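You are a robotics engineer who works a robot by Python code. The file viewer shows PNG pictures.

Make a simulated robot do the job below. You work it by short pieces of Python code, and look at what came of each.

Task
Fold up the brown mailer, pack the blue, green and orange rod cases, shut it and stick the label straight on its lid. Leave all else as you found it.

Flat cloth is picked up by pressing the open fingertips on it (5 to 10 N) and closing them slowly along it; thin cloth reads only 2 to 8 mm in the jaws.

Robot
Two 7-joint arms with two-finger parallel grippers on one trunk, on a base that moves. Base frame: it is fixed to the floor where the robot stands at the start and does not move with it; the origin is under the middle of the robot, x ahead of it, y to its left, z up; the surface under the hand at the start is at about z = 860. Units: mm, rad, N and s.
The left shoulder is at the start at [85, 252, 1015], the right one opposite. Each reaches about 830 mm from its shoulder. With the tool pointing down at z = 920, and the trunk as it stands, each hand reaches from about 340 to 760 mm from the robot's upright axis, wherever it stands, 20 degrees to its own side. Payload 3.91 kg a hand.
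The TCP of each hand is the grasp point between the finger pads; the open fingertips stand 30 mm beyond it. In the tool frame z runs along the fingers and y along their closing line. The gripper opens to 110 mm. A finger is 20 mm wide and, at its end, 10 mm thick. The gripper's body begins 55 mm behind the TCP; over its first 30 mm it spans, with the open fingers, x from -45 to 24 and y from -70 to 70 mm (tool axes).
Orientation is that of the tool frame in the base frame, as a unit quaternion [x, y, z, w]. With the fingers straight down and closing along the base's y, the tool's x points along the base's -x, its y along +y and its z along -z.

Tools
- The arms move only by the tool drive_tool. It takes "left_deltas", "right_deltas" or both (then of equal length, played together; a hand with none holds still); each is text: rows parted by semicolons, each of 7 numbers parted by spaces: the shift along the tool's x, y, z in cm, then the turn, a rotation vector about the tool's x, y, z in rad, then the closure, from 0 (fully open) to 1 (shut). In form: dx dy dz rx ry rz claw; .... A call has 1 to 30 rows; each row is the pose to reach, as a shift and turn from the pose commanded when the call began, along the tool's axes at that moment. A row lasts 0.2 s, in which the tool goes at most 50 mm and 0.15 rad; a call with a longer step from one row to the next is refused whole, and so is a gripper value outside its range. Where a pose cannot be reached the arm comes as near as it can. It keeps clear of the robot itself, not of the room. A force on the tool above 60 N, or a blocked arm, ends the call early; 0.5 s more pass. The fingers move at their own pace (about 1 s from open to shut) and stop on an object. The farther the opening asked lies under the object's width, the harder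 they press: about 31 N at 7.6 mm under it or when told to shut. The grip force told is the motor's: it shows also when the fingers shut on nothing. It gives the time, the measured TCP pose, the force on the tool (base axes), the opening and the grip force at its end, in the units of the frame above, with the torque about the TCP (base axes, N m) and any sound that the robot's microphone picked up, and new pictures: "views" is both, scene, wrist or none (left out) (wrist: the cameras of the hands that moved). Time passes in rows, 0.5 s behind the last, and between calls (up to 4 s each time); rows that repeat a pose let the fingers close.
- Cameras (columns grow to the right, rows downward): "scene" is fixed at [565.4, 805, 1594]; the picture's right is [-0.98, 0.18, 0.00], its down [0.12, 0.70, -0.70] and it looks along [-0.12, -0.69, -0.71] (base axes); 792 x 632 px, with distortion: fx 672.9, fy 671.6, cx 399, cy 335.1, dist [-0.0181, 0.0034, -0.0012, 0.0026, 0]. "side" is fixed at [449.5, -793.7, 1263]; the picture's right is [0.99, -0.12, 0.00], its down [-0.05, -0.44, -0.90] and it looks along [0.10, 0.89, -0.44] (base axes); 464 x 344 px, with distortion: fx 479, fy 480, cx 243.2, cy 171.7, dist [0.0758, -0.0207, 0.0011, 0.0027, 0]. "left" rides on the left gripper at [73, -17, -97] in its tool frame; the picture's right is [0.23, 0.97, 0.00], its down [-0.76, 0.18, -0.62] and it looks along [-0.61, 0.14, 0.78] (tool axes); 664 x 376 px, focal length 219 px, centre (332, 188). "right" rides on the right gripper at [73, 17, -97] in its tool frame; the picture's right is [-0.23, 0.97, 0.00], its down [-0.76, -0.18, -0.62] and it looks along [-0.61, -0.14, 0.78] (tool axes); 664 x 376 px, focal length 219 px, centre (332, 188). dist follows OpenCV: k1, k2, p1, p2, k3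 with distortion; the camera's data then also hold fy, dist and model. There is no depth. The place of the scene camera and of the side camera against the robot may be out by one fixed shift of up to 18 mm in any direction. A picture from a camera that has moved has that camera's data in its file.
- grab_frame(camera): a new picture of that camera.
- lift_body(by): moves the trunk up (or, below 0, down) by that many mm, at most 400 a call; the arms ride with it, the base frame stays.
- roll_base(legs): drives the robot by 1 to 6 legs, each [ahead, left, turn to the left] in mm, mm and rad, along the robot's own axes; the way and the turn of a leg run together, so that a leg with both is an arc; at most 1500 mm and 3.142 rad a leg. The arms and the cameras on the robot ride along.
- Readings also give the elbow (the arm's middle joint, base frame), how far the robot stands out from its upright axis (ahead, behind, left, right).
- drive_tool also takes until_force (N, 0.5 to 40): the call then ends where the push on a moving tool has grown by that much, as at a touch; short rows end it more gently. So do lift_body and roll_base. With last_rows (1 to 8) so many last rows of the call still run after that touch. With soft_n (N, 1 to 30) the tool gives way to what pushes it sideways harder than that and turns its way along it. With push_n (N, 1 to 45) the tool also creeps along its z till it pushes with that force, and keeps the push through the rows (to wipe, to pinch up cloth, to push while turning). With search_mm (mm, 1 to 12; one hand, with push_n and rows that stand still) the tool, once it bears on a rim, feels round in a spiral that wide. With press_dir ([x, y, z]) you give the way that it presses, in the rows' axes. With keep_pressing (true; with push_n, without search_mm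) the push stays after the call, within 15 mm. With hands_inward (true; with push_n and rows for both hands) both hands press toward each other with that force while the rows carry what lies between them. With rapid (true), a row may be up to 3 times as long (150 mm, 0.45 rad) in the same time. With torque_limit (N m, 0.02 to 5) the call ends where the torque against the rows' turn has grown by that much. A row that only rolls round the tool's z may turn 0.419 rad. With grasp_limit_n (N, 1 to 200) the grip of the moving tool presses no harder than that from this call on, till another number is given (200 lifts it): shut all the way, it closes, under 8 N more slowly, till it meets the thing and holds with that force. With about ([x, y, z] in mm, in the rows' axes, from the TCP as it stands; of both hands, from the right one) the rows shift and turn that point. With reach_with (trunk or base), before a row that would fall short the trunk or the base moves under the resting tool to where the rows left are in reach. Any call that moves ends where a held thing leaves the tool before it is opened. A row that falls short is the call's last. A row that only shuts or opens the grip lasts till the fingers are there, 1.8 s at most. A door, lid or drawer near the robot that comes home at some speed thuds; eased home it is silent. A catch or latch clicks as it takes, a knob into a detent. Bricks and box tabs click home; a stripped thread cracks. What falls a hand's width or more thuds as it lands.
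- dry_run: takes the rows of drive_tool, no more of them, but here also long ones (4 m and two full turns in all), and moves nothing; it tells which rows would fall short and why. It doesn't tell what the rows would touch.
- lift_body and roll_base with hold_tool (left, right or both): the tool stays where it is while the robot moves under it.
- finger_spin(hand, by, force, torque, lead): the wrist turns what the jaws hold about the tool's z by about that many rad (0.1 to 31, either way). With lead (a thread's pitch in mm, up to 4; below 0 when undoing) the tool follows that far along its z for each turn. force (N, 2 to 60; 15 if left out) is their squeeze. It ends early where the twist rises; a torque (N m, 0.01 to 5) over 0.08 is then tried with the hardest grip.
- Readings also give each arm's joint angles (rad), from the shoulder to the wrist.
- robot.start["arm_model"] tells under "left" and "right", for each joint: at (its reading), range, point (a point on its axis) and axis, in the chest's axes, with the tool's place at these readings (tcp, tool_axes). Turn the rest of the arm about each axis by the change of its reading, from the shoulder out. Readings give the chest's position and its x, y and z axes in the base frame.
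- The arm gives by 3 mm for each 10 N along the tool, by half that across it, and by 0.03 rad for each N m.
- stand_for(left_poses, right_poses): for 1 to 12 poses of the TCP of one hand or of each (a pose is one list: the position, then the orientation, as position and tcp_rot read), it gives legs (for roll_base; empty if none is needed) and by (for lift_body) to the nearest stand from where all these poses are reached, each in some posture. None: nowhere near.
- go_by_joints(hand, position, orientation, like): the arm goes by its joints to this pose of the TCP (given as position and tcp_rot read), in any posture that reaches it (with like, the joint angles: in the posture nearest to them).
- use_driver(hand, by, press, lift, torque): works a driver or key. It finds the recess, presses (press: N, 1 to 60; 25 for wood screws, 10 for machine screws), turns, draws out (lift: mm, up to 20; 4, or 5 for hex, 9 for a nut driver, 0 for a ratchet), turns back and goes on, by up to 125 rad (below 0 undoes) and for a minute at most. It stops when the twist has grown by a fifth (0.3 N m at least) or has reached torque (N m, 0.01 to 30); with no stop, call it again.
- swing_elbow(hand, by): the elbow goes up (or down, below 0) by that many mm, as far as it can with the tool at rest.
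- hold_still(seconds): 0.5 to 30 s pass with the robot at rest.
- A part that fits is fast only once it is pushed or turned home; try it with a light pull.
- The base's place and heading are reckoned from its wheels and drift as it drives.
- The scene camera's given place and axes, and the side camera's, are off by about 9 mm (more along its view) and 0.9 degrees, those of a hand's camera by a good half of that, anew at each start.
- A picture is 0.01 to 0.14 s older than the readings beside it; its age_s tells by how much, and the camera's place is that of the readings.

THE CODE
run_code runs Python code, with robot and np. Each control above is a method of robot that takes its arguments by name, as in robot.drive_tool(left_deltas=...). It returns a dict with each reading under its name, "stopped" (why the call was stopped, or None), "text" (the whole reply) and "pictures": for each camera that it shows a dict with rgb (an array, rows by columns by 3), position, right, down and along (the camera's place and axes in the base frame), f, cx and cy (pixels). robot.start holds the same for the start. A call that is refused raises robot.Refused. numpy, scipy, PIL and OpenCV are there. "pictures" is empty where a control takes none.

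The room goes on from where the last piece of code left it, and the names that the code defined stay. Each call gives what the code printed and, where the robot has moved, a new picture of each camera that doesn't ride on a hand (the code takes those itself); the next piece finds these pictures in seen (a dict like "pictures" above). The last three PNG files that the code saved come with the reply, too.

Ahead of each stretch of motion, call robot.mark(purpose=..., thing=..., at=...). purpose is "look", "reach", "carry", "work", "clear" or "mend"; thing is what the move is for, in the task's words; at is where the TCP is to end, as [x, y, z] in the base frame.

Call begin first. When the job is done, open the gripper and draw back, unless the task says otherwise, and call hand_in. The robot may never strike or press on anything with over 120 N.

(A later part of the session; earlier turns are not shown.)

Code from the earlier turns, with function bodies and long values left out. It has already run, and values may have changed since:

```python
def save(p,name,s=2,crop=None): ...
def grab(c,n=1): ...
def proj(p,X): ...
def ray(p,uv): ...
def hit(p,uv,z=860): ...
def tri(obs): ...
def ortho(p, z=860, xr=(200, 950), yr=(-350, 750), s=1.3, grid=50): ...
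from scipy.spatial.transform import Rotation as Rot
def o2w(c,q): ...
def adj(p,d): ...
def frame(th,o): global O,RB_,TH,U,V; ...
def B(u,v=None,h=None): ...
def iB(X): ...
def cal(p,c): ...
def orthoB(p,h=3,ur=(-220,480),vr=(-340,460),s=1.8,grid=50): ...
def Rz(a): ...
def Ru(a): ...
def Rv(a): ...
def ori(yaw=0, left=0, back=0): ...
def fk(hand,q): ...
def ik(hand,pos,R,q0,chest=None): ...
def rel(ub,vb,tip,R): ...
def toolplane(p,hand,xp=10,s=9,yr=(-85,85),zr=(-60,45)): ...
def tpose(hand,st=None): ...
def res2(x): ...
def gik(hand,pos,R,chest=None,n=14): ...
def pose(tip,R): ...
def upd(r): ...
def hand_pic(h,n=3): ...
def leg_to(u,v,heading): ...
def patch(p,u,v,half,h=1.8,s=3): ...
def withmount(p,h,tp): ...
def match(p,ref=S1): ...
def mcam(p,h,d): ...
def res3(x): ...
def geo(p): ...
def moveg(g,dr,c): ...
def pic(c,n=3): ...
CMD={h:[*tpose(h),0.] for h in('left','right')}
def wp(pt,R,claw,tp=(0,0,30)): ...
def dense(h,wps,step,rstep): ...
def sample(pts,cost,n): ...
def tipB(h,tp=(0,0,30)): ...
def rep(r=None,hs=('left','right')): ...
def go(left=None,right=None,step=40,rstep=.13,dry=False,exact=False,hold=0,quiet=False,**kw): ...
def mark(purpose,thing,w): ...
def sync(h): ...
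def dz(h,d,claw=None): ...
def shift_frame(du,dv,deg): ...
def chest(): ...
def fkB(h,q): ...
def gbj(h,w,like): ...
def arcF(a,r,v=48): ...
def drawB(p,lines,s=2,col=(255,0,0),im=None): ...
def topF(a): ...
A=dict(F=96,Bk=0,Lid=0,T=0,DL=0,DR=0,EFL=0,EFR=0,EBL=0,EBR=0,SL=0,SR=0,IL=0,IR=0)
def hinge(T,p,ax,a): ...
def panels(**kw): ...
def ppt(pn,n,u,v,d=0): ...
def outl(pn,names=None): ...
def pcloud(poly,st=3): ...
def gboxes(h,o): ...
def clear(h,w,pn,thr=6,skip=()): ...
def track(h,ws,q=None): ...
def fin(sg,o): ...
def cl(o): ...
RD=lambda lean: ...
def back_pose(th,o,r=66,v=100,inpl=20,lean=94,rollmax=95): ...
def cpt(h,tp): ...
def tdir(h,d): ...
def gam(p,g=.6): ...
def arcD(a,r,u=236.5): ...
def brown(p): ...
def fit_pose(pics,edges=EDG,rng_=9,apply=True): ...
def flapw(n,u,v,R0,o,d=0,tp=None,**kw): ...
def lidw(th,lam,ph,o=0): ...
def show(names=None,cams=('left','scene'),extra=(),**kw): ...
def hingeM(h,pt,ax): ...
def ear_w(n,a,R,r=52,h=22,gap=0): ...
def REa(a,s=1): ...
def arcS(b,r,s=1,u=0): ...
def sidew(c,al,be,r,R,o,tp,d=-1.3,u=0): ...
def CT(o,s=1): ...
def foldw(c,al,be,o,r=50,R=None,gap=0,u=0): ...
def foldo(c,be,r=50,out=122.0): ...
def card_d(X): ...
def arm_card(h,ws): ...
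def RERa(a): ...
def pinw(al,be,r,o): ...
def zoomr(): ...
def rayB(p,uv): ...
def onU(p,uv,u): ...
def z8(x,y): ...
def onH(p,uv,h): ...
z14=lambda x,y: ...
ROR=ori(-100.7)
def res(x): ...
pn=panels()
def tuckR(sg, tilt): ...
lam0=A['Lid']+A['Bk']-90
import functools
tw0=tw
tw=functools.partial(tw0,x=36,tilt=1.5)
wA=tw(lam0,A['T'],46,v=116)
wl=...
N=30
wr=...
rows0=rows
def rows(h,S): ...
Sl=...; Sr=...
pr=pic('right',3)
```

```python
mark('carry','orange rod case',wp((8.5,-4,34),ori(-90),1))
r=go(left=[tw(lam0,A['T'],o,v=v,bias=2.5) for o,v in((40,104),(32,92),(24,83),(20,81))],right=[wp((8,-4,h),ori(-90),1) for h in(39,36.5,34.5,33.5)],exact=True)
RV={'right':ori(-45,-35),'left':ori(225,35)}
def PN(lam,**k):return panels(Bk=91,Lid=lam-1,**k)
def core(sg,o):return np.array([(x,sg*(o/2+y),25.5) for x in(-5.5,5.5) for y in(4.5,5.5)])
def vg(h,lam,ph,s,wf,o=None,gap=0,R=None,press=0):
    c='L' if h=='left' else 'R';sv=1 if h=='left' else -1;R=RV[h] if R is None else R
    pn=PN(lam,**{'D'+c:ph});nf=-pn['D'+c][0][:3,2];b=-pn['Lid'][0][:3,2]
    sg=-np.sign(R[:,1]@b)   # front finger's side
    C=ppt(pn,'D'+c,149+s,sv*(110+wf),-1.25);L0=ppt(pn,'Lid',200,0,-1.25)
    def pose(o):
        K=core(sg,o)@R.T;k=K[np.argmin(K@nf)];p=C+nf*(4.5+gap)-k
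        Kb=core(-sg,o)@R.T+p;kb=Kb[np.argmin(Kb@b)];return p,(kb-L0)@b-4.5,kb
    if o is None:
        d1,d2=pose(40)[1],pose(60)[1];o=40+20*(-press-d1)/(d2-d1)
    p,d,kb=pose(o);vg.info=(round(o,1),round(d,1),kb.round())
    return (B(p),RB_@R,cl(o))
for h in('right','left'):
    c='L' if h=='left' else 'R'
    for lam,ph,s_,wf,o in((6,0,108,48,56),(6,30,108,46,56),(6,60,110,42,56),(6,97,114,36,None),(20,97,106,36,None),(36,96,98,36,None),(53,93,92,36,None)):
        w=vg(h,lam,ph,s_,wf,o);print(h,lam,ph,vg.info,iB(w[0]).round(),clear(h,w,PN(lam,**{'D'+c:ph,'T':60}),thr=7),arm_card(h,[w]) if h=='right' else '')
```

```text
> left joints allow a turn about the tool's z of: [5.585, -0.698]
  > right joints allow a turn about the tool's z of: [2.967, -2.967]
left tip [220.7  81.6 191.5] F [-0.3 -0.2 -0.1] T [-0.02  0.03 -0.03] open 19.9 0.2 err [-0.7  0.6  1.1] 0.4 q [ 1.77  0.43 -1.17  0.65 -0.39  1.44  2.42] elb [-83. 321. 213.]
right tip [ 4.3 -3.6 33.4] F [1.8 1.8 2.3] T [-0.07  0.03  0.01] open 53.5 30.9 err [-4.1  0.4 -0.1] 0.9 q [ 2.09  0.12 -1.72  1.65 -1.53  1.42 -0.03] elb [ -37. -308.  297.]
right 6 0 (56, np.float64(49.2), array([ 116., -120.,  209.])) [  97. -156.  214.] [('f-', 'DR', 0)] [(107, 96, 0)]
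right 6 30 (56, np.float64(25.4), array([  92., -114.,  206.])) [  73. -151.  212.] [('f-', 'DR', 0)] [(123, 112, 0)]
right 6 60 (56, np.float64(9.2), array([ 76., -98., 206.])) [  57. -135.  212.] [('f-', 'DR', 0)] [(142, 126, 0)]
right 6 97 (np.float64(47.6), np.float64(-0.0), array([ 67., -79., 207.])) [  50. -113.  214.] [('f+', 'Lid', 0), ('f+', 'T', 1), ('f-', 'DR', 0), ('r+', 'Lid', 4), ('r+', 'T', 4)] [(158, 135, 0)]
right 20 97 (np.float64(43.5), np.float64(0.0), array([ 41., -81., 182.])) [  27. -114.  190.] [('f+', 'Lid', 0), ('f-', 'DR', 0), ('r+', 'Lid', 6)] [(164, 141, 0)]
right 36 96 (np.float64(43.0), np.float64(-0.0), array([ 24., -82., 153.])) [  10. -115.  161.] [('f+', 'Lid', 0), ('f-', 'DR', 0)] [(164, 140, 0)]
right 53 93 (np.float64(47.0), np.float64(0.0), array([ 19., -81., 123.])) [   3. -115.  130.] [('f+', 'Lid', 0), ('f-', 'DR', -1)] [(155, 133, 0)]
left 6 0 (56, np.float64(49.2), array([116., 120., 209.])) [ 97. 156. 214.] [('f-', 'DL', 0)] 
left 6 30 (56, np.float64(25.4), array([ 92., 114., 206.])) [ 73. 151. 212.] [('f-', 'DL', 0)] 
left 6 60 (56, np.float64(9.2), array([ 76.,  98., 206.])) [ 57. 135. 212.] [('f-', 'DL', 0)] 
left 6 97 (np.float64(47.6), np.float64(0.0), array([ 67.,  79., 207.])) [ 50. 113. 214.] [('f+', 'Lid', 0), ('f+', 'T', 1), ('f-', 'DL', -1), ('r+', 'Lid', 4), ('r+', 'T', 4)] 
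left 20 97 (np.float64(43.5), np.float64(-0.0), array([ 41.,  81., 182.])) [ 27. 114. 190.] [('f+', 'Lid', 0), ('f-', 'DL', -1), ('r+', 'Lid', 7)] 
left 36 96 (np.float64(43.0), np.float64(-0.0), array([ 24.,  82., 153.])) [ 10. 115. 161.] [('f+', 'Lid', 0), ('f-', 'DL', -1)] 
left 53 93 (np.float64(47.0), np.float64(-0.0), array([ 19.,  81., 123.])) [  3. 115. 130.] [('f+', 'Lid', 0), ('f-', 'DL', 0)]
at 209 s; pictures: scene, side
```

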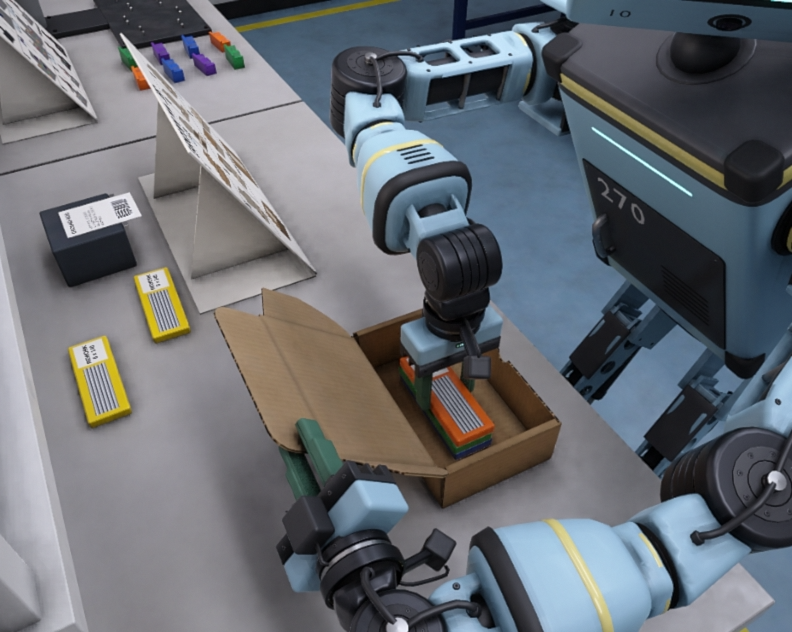

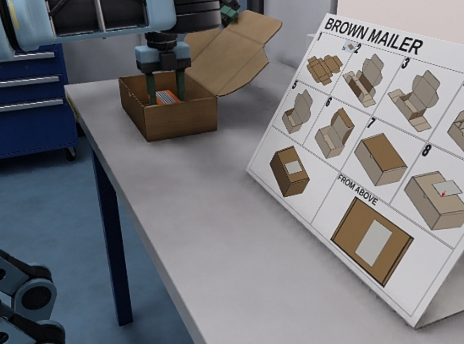

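```python
wP=tw(lam0,A['T'],0,v=81,bias=2.5)
r=go(left=[wP],right=[wp((8,-4,34),ori(-90),cl(70))],exact=True,hold=1)
wS=vg('right',6,0,102,50,54,gap=12)
wW=(wS[0]-72*V,wS[1],wS[2])
wr=[wp((7,-6,75),ori(-90),cl(70)),wp((5,-30,118),ori(-85,-4),cl(66)),wp((20,-170,150),ori(-62,-20),cl(58)),wp((60,-228,178),RV['right'],cl(54)),wW]
S_=sample(*dense('right',wr,20,.1),24);print([c for c in(clear('right',w,panels(),thr=9) for w in S_) if c],arm_card('right',wr))
print([clear('right',wW,PN(l),thr=12) for l in(-45,-30,-15,0,6)])
mark('reach','right dust flap of the mailer',wW)
r=go(right=wr,step=38)
rep(None,('left',));show(['T','Lid','DL'],cams=('left',))
```

```text
> left joints allow a turn about the tool's z of: [5.585, -0.698]
  > right joints allow a turn about the tool's z of: [2.967, -2.967]
left tip [220.7  81.3 191.3] F [-0.9  0.4 -0.8] T [0.02 0.03 0.05] open 1.8 31.4 err [-0.8  0.3  1. ] 0.2 q [ 1.77  0.43 -1.17  0.66 -0.39  1.44  2.42] elb [-79. 322. 214.]
right tip [ 4.  -3.4 32.6] F [ 0.  -0.9  0.8] T [ 0.01 -0.03  0.02] open 70.2 0.1 err [-4.4  0.6 -1.4] 0.9 q [ 2.09  0.12 -1.72  1.65 -1.54  1.42 -0.03] elb [ -36. -305.  297.]
[] [(318, 159, 0), (297, 163, 0), (164, 148, 0), (112, 121, 0), (80, 85, 0)]
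[[], [], [], [], []]
  > right joints allow a turn about the tool's z of: [5.061, -1.396]
right tip [ 104.3 -212.8  186.6] F [0.  0.  0.4] T [ 0.02 -0.02  0.  ] open 54.2 0.1 err [-4.3  1.   2.1] 1.1 q [ 2.03  0.86 -1.3   1.63 -1.14  1.39 -1.55] elb [-124. -529.  286.]
left tip [222.   82.6 191.6] F [3.1 2.5 1.7] T [ 0.02 -0.03  0.  ] open 1.8 31.3 err [0.4 1.5 1.3] 0.2 q [ 1.79  0.44 -1.21  0.67 -0.35  1.43  2.41] elb [-81. 325. 214.]
at 212 s; pictures: scene, side, left.png
```

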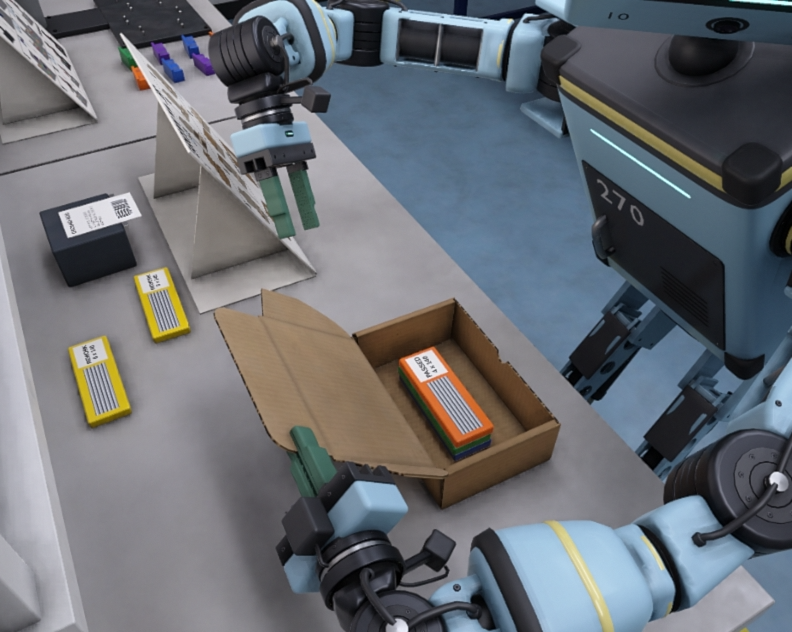

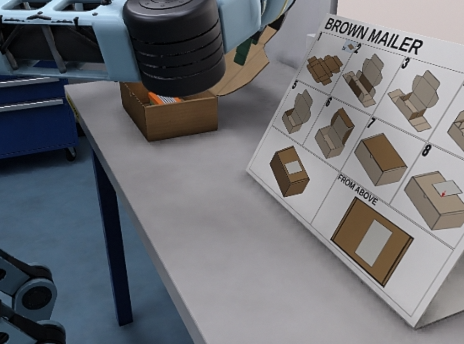

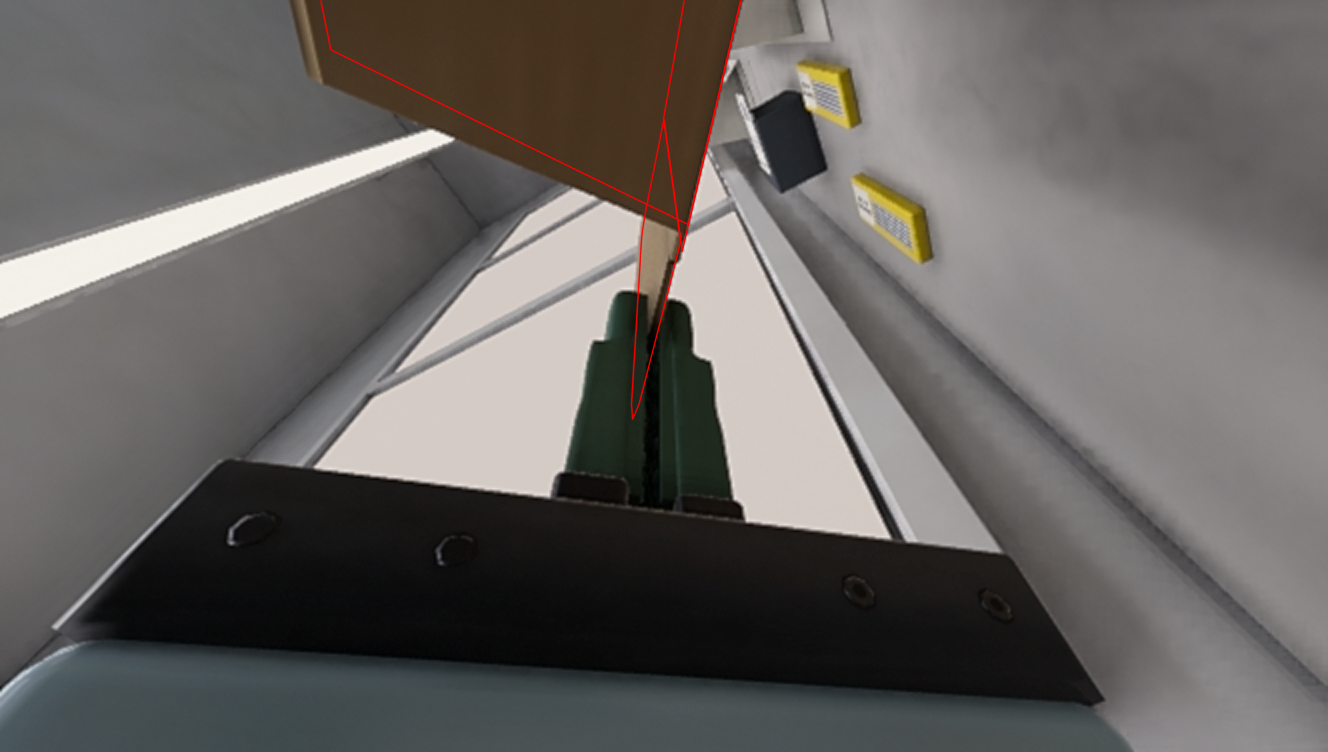

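```python
shift_frame(1,1,0)
tw=functools.partial(tw0,x=34.5,tilt=1.5,v=81)
seq=[(-45,10,89),(-38,22,90.5),(-28,38,91),(-17,55,91)]
ws=[tw(l,t,0,Bk=b,bias=1.5) for l,t,b in seq]
mark('work','tuck flap and lid of the mailer',tw(6,90,0,Bk=91))
r=go(left=ws,step=22,rstep=.12)
show(['T','Lid','DL','DR','Bk','F','SL'],cams=('left','scene'),Bk=91,Lid=-18,T=55)
```

```text
> left joints allow a turn about the tool's z of: [4.538, -2.618]
left tip [ 97.1  82.  244.2] F [-0.4 -0.8  2.7] T [0.16 0.21 0.24] open 1.8 31.0 err [-0.   1.   1.1] 0.7 q [ 1.49  0.83 -0.85  1.6  -0.57  1.02  1.28] elb [-174.  435.  172.]
at 215 s; pictures: scene, side, left.png, scene.png
```

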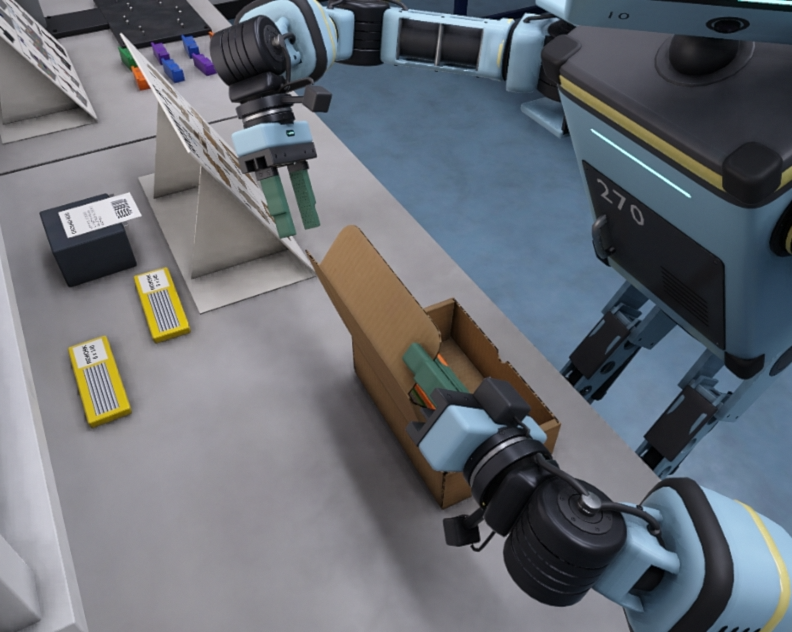

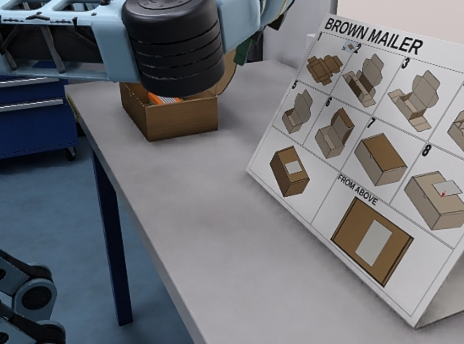

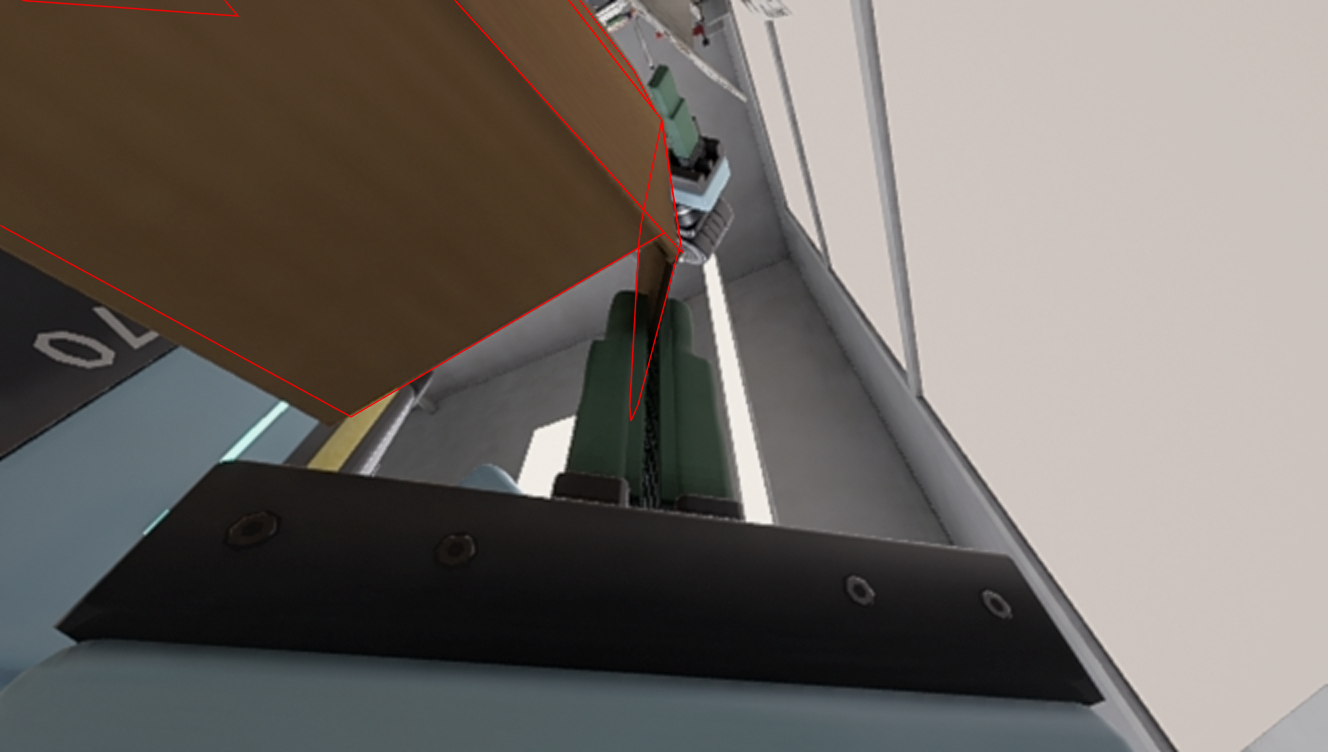

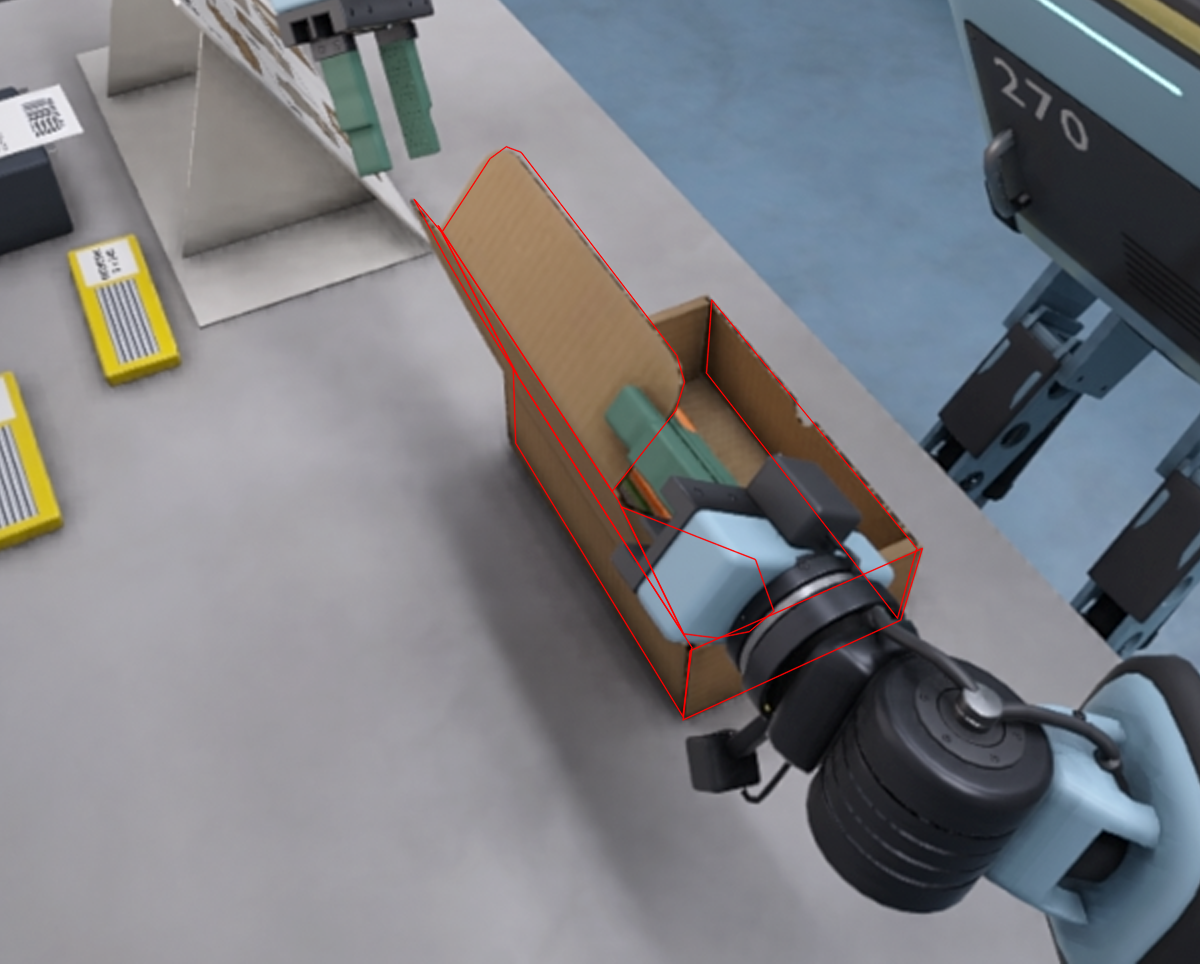

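```python
A['Bk']=91
ws=[tw(l,t,0,bias=1.5) for l,t in((-9,68),(-1,81),(6,92))]
Sl=sample(*dense('left',ws,20,.115),9)+[ws[-1]]*2
wS=vg('right',6,0,102,50,54,gap=12)
Sr=[tuple(CMD['right'])]*8+sample(*dense('right',[wS],30,.1),3)
r=go(left=Sl,right=Sr,exact=True)
show(['T','Lid','DL','DR','Bk','F','SL','SR'],cams=('left','right','scene'),Lid=5,T=92)
```

```text
> left joints allow a turn about the tool's z of: [3.665, -3.84]
  > right joints allow a turn about the tool's z of: [5.061, -1.571]
left tip [ 24.5  81.5 218.2] F [-0.4 -1.1 -0.1] T [-0.11  0.15  0.12] open 1.8 31.6 err [-0.6  0.4  1.3] 0.4 q [ 1.12  0.88 -0.55  1.9  -0.71  0.97  0.31] elb [-233.  447.  120.]
right tip [ 105.3 -140.5  187. ] F [-0.5  0.2 -0.3] T [-0.03  0.01  0.01] open 54.2 0.1 err [-3.5  1.5  2.6] 1.2 q [ 2.04  0.7  -1.33  1.63 -1.2   1.31 -1.41] elb [ -92. -491.  291.]
at 218 s; pictures: scene, side, left.png, right.png, scene.png
```

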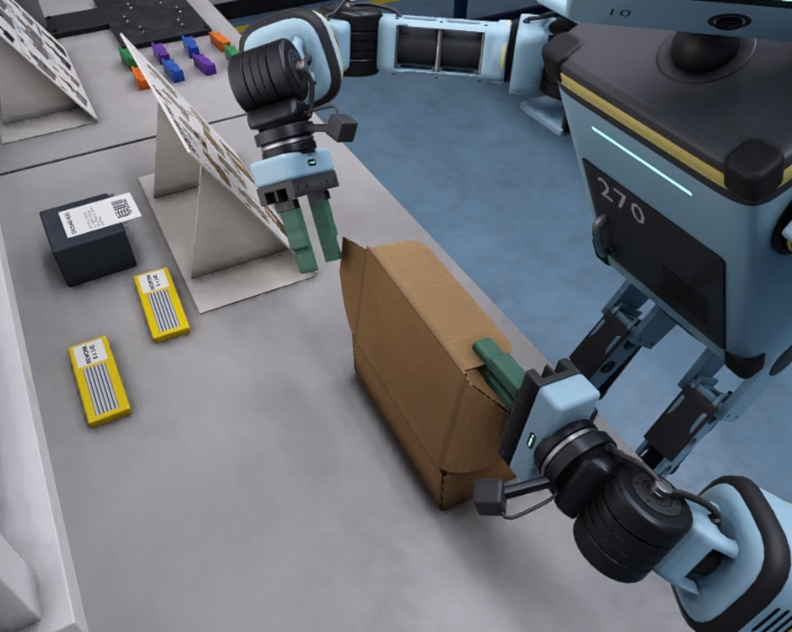

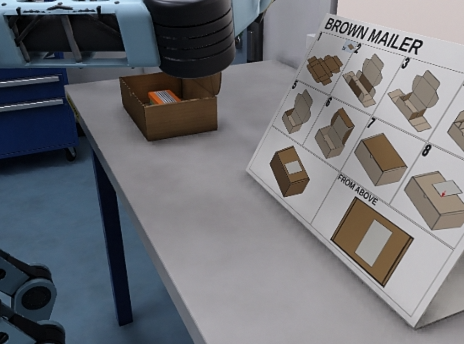

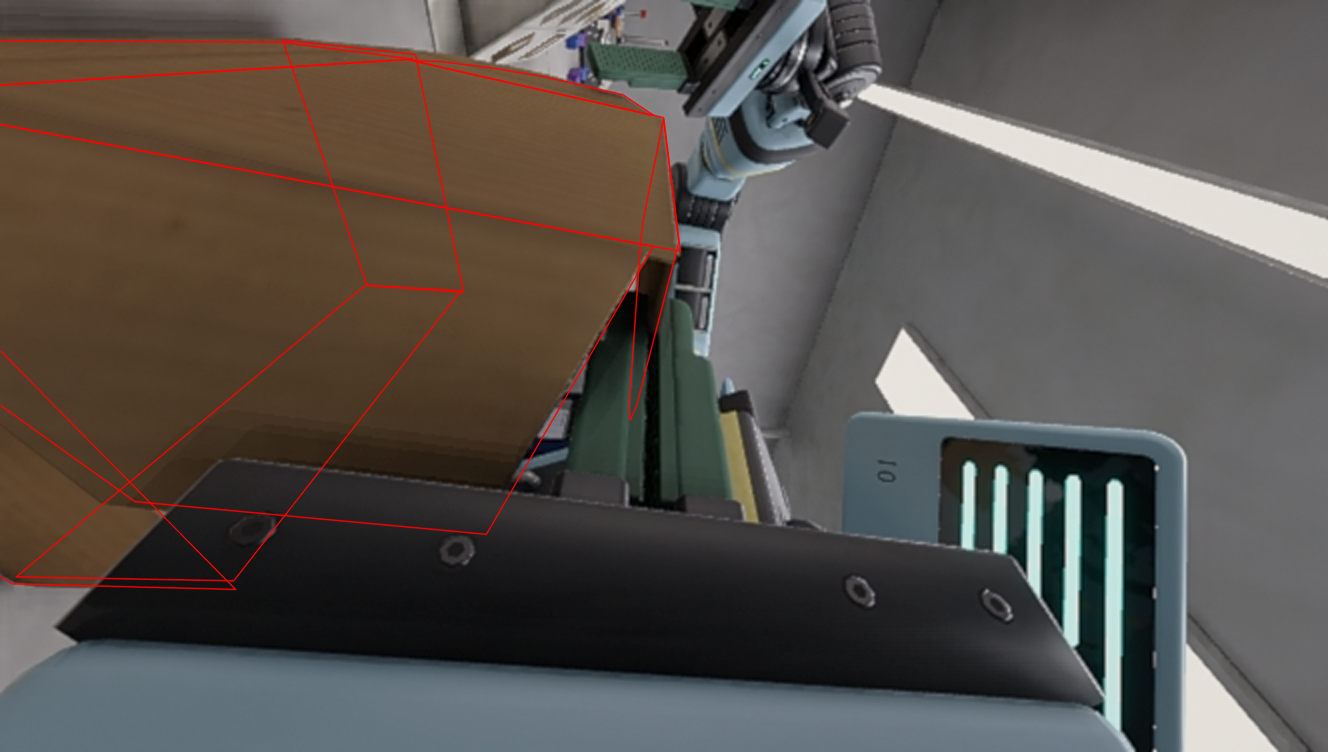

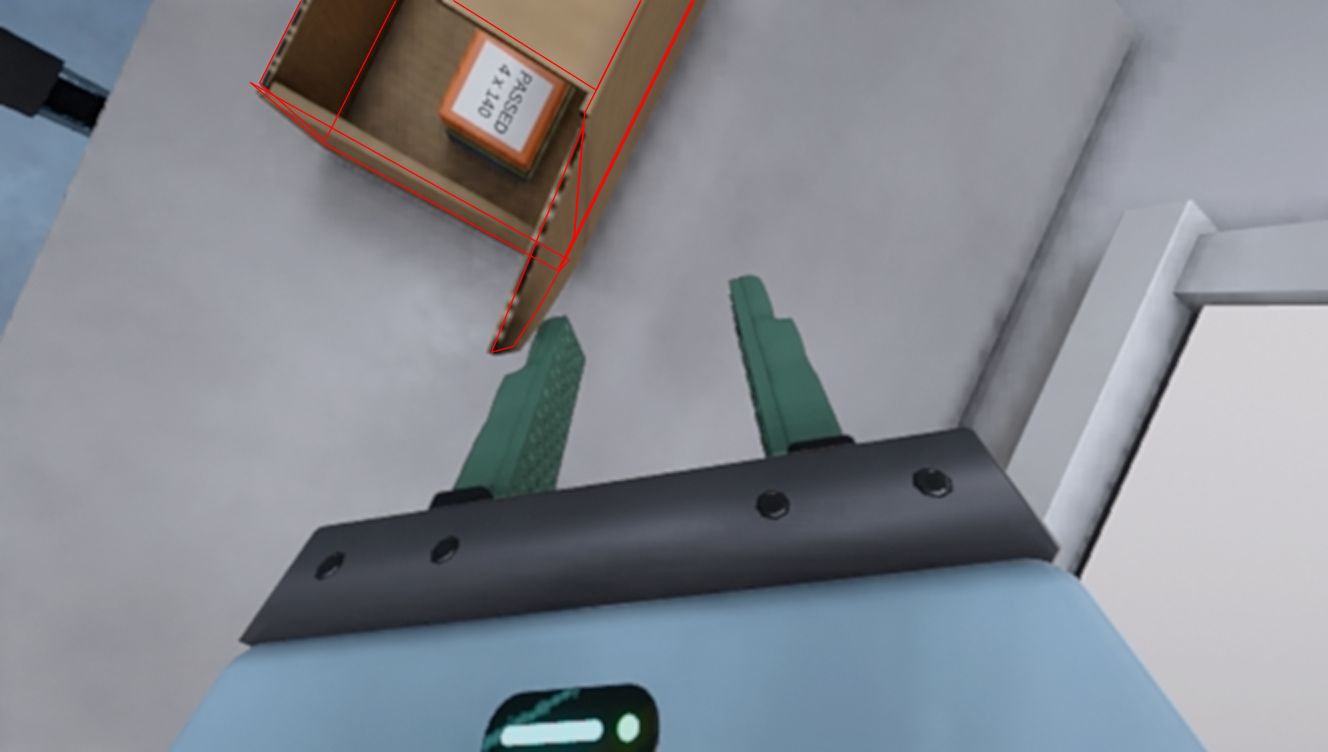

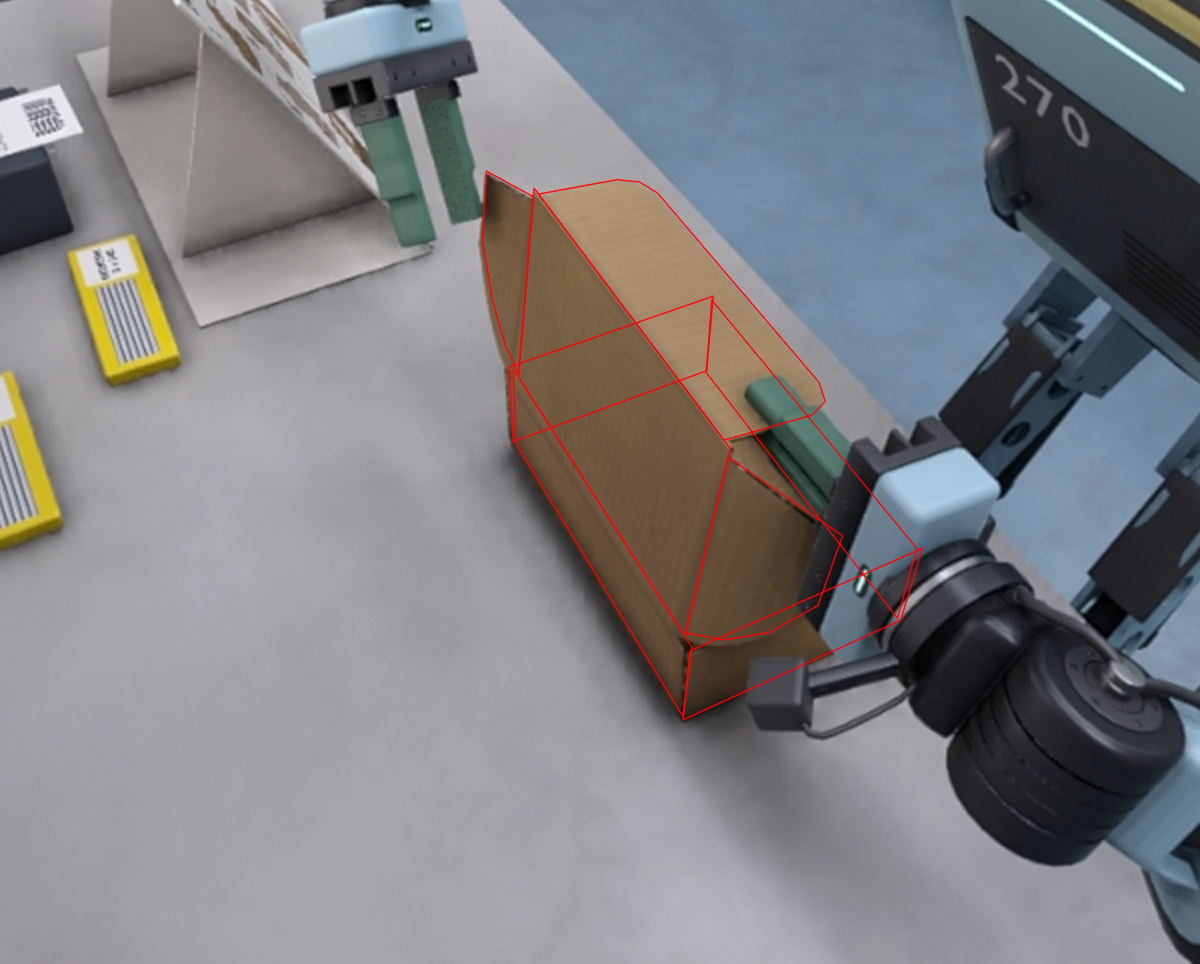

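```python
p_,R_=tpose('right');CMD['right']=[CMD['right'][0]+RB_@np.array([-3,1.3,1.5]),R_,CMD['right'][2]]
ws=[vg('right',6,ph,s_,wf,o) for ph,s_,wf,o in((0,102,48,54),(20,102,47,54),(40,103,45,53),(60,104,42,52),(80,105,39,50))]+[vg('right',6,97,106,36)]
print(vg.info)
mark('work','right dust flap of the mailer',ws[-1])
r=go(right=ws,step=11)
rep(None,('left',))
show(['T','Lid','DL','DR','Bk','F','SL','SR'],cams=('right','scene'),Lid=5,T=92,DR=97)
```

```text
(np.float64(47.6), np.float64(0.0), array([ 67., -79., 199.]))
  > right joints allow a turn about the tool's z of: [5.061, -1.745]
right tip [ 48.2 -95.3 183.9] F [ 2.1 -2.4  1.2] T [-0.02 -0.03 -0.01] open 47.3 1.9 err [-3.2  0.1  2.6] 0.4 q [ 2.08  0.7  -1.36  1.84 -1.25  1.21 -1.18] elb [ -91. -489.  294.]
left tip [ 24.4  82.9 218.8] F [-1.7  3.7 -1.4] T [-0.08  0.18 -0.36] open 1.8 31.1 err [-0.2  1.9  1.9] 0.8 q [ 1.14  0.88 -0.55  1.9  -0.7   0.99  0.32] elb [-231.  448.  117.]
at 220 s; pictures: scene, side, right.png, scene.png
```

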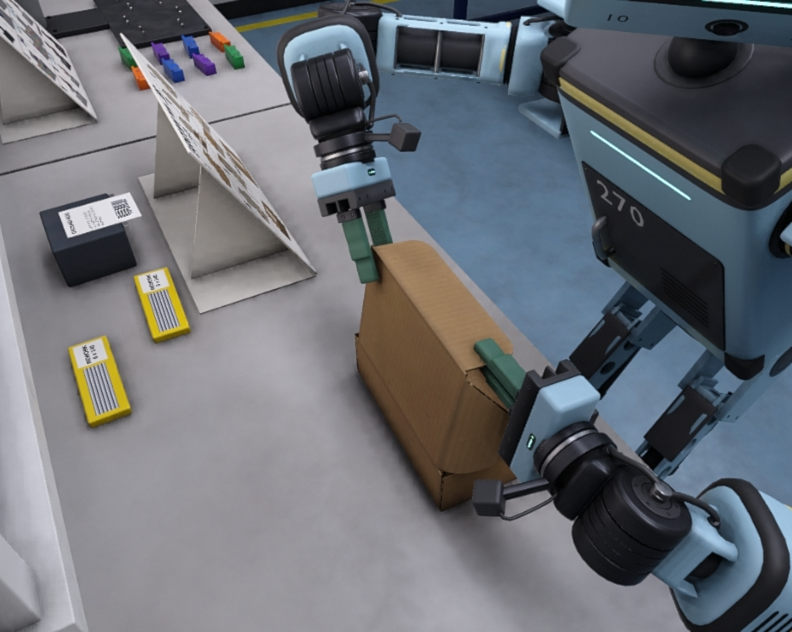

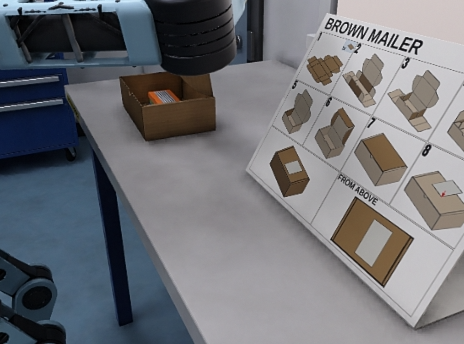

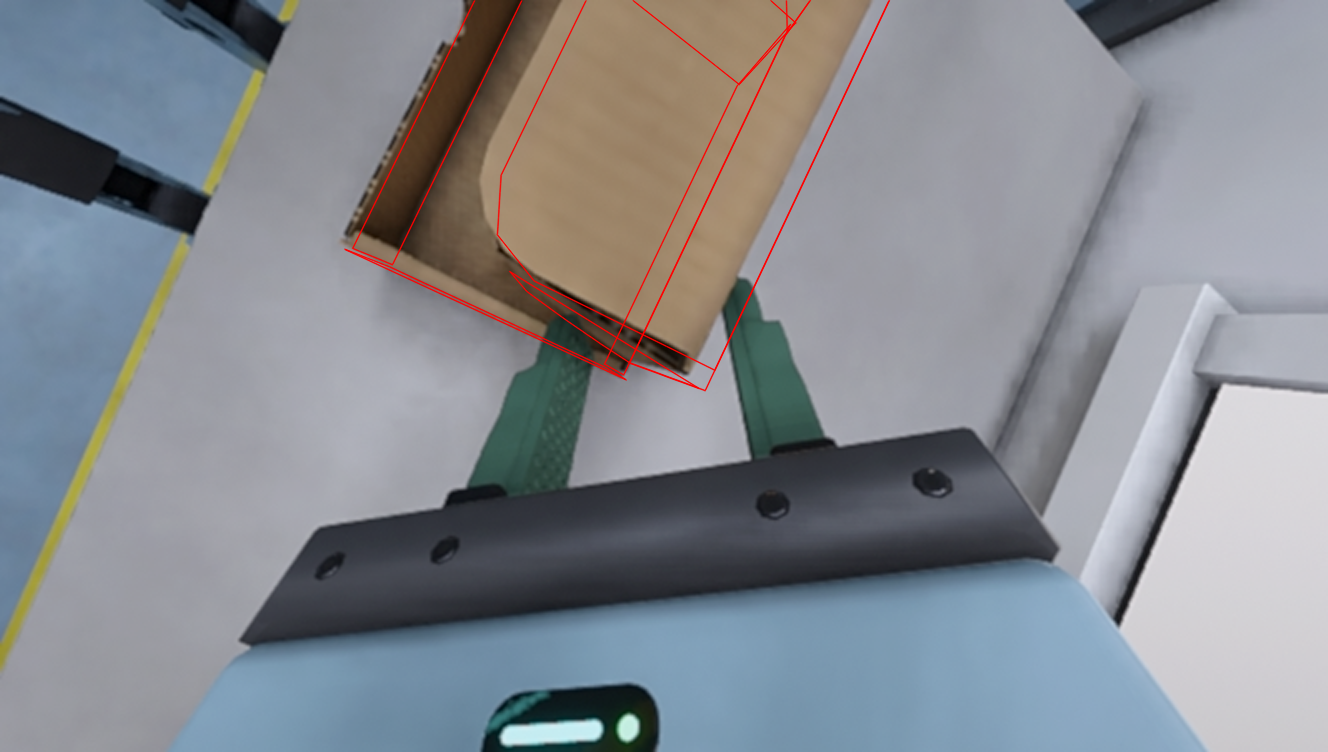

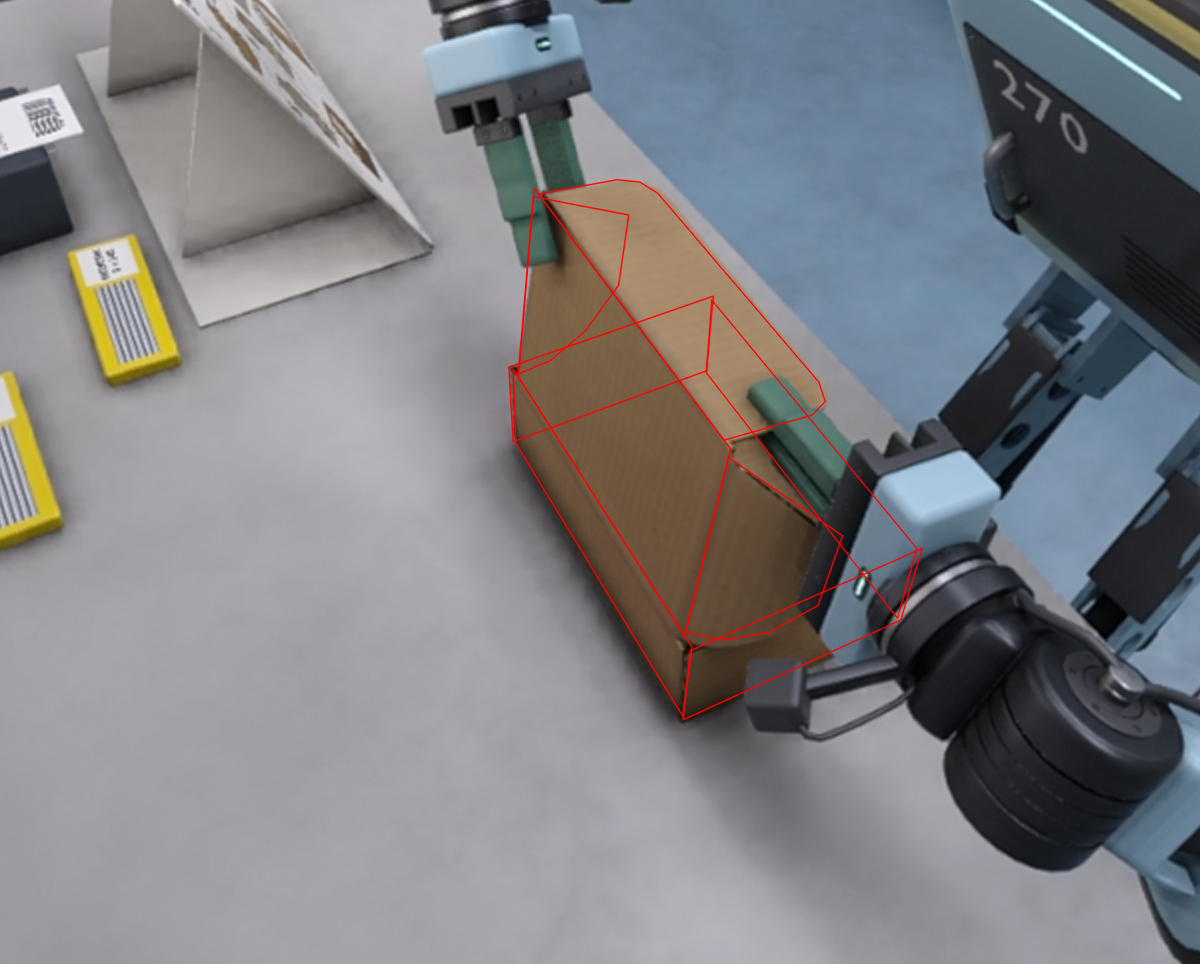

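```python
A.update(Lid=5.5,DR=97,T=48,DL=42)
wS=vg('left',6,42,102,46,54,gap=13);print(iB(wS[0]),vg.info)
wl=[tw(6,76,0,bias=1),tw(6,60,0,bias=1),tw(6,52,22,bias=0),tw(6,50,30,v=122,bias=0),wp((75,150,240),ori(222,62),cl(44)),wp((100,145,205),ori(225,42),cl(54)),wS]
S_=sample(*dense('left',wl,15,.06),40)
print([(i,c) for i,c in enumerate(clear('left',w,panels(),thr=7,skip=('T',) if i<22 else()) for i,w in enumerate(S_)) if c])
T_=list(track('left',S_));print(T_[20],T_[-1])
go(left=wl,step=26,dry=True);
```

```text
[ 74.18  155.718 205.508] (54, np.float64(25.1), array([ 93., 120., 200.]))
[(0, [('r-', 'DL', 3)]), (1, [('r-', 'DL', 4)]), (2, [('r-', 'DL', 6)]), (3, [('r-', 'DL', 7)])]
(array([ 1.43,  1.05, -0.8 ,  1.8 , -0.55,  1.05,  1.02]), np.float64(0.0), array([-231.,  481.,  190.])) (array([ 1.86,  0.86, -1.07,  1.68, -1.22,  1.51,  1.61]), np.float64(0.0), array([-155.,  439.,  250.]))
15 rows every row is in reach
at 220 s; pictures: scene, side
```

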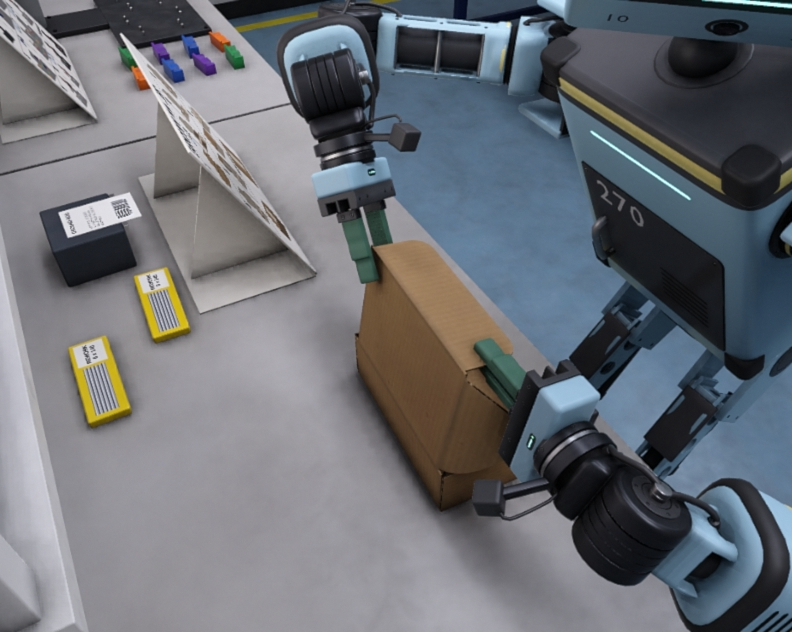

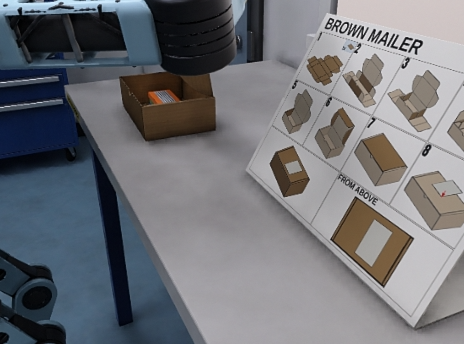

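```python
mark('reach','left dust flap of the mailer',wS)
wl[2:3]=[tw(6,56,16,bias=0),tw(6,51,28,v=84,bias=0)]
r=go(left=wl,step=21,rstep=.11)
rep(None,('right',))
show(['T','Lid','DL','DR','Bk','F','SL','SR'],cams=('left','right','scene'))
```

```text
> left joints allow a turn about the tool's z of: [4.538, -1.396]
left tip [ 74.2 141.5 184.4] F [-0.3  0.1 -0.3] T [-0.   -0.01 -0.02] open 53.1 0.0 err [0.1 2.9 3.6] 0.4 q [ 1.89  0.87 -1.1   1.68 -1.2   1.5   1.6 ] elb [-156.  438.  255.]
right tip [ 47.1 -96.1 182.5] F [ 0.8 -1.   0.1] T [-0.    0.02  0.02] open 46.9 0.4 err [-4.3 -0.7  1.3] 0.4 q [ 2.08  0.7  -1.36  1.85 -1.25  1.21 -1.18] elb [ -91. -489.  294.]
at 224 s; pictures: scene, side, left.png, right.png, scene.png
```

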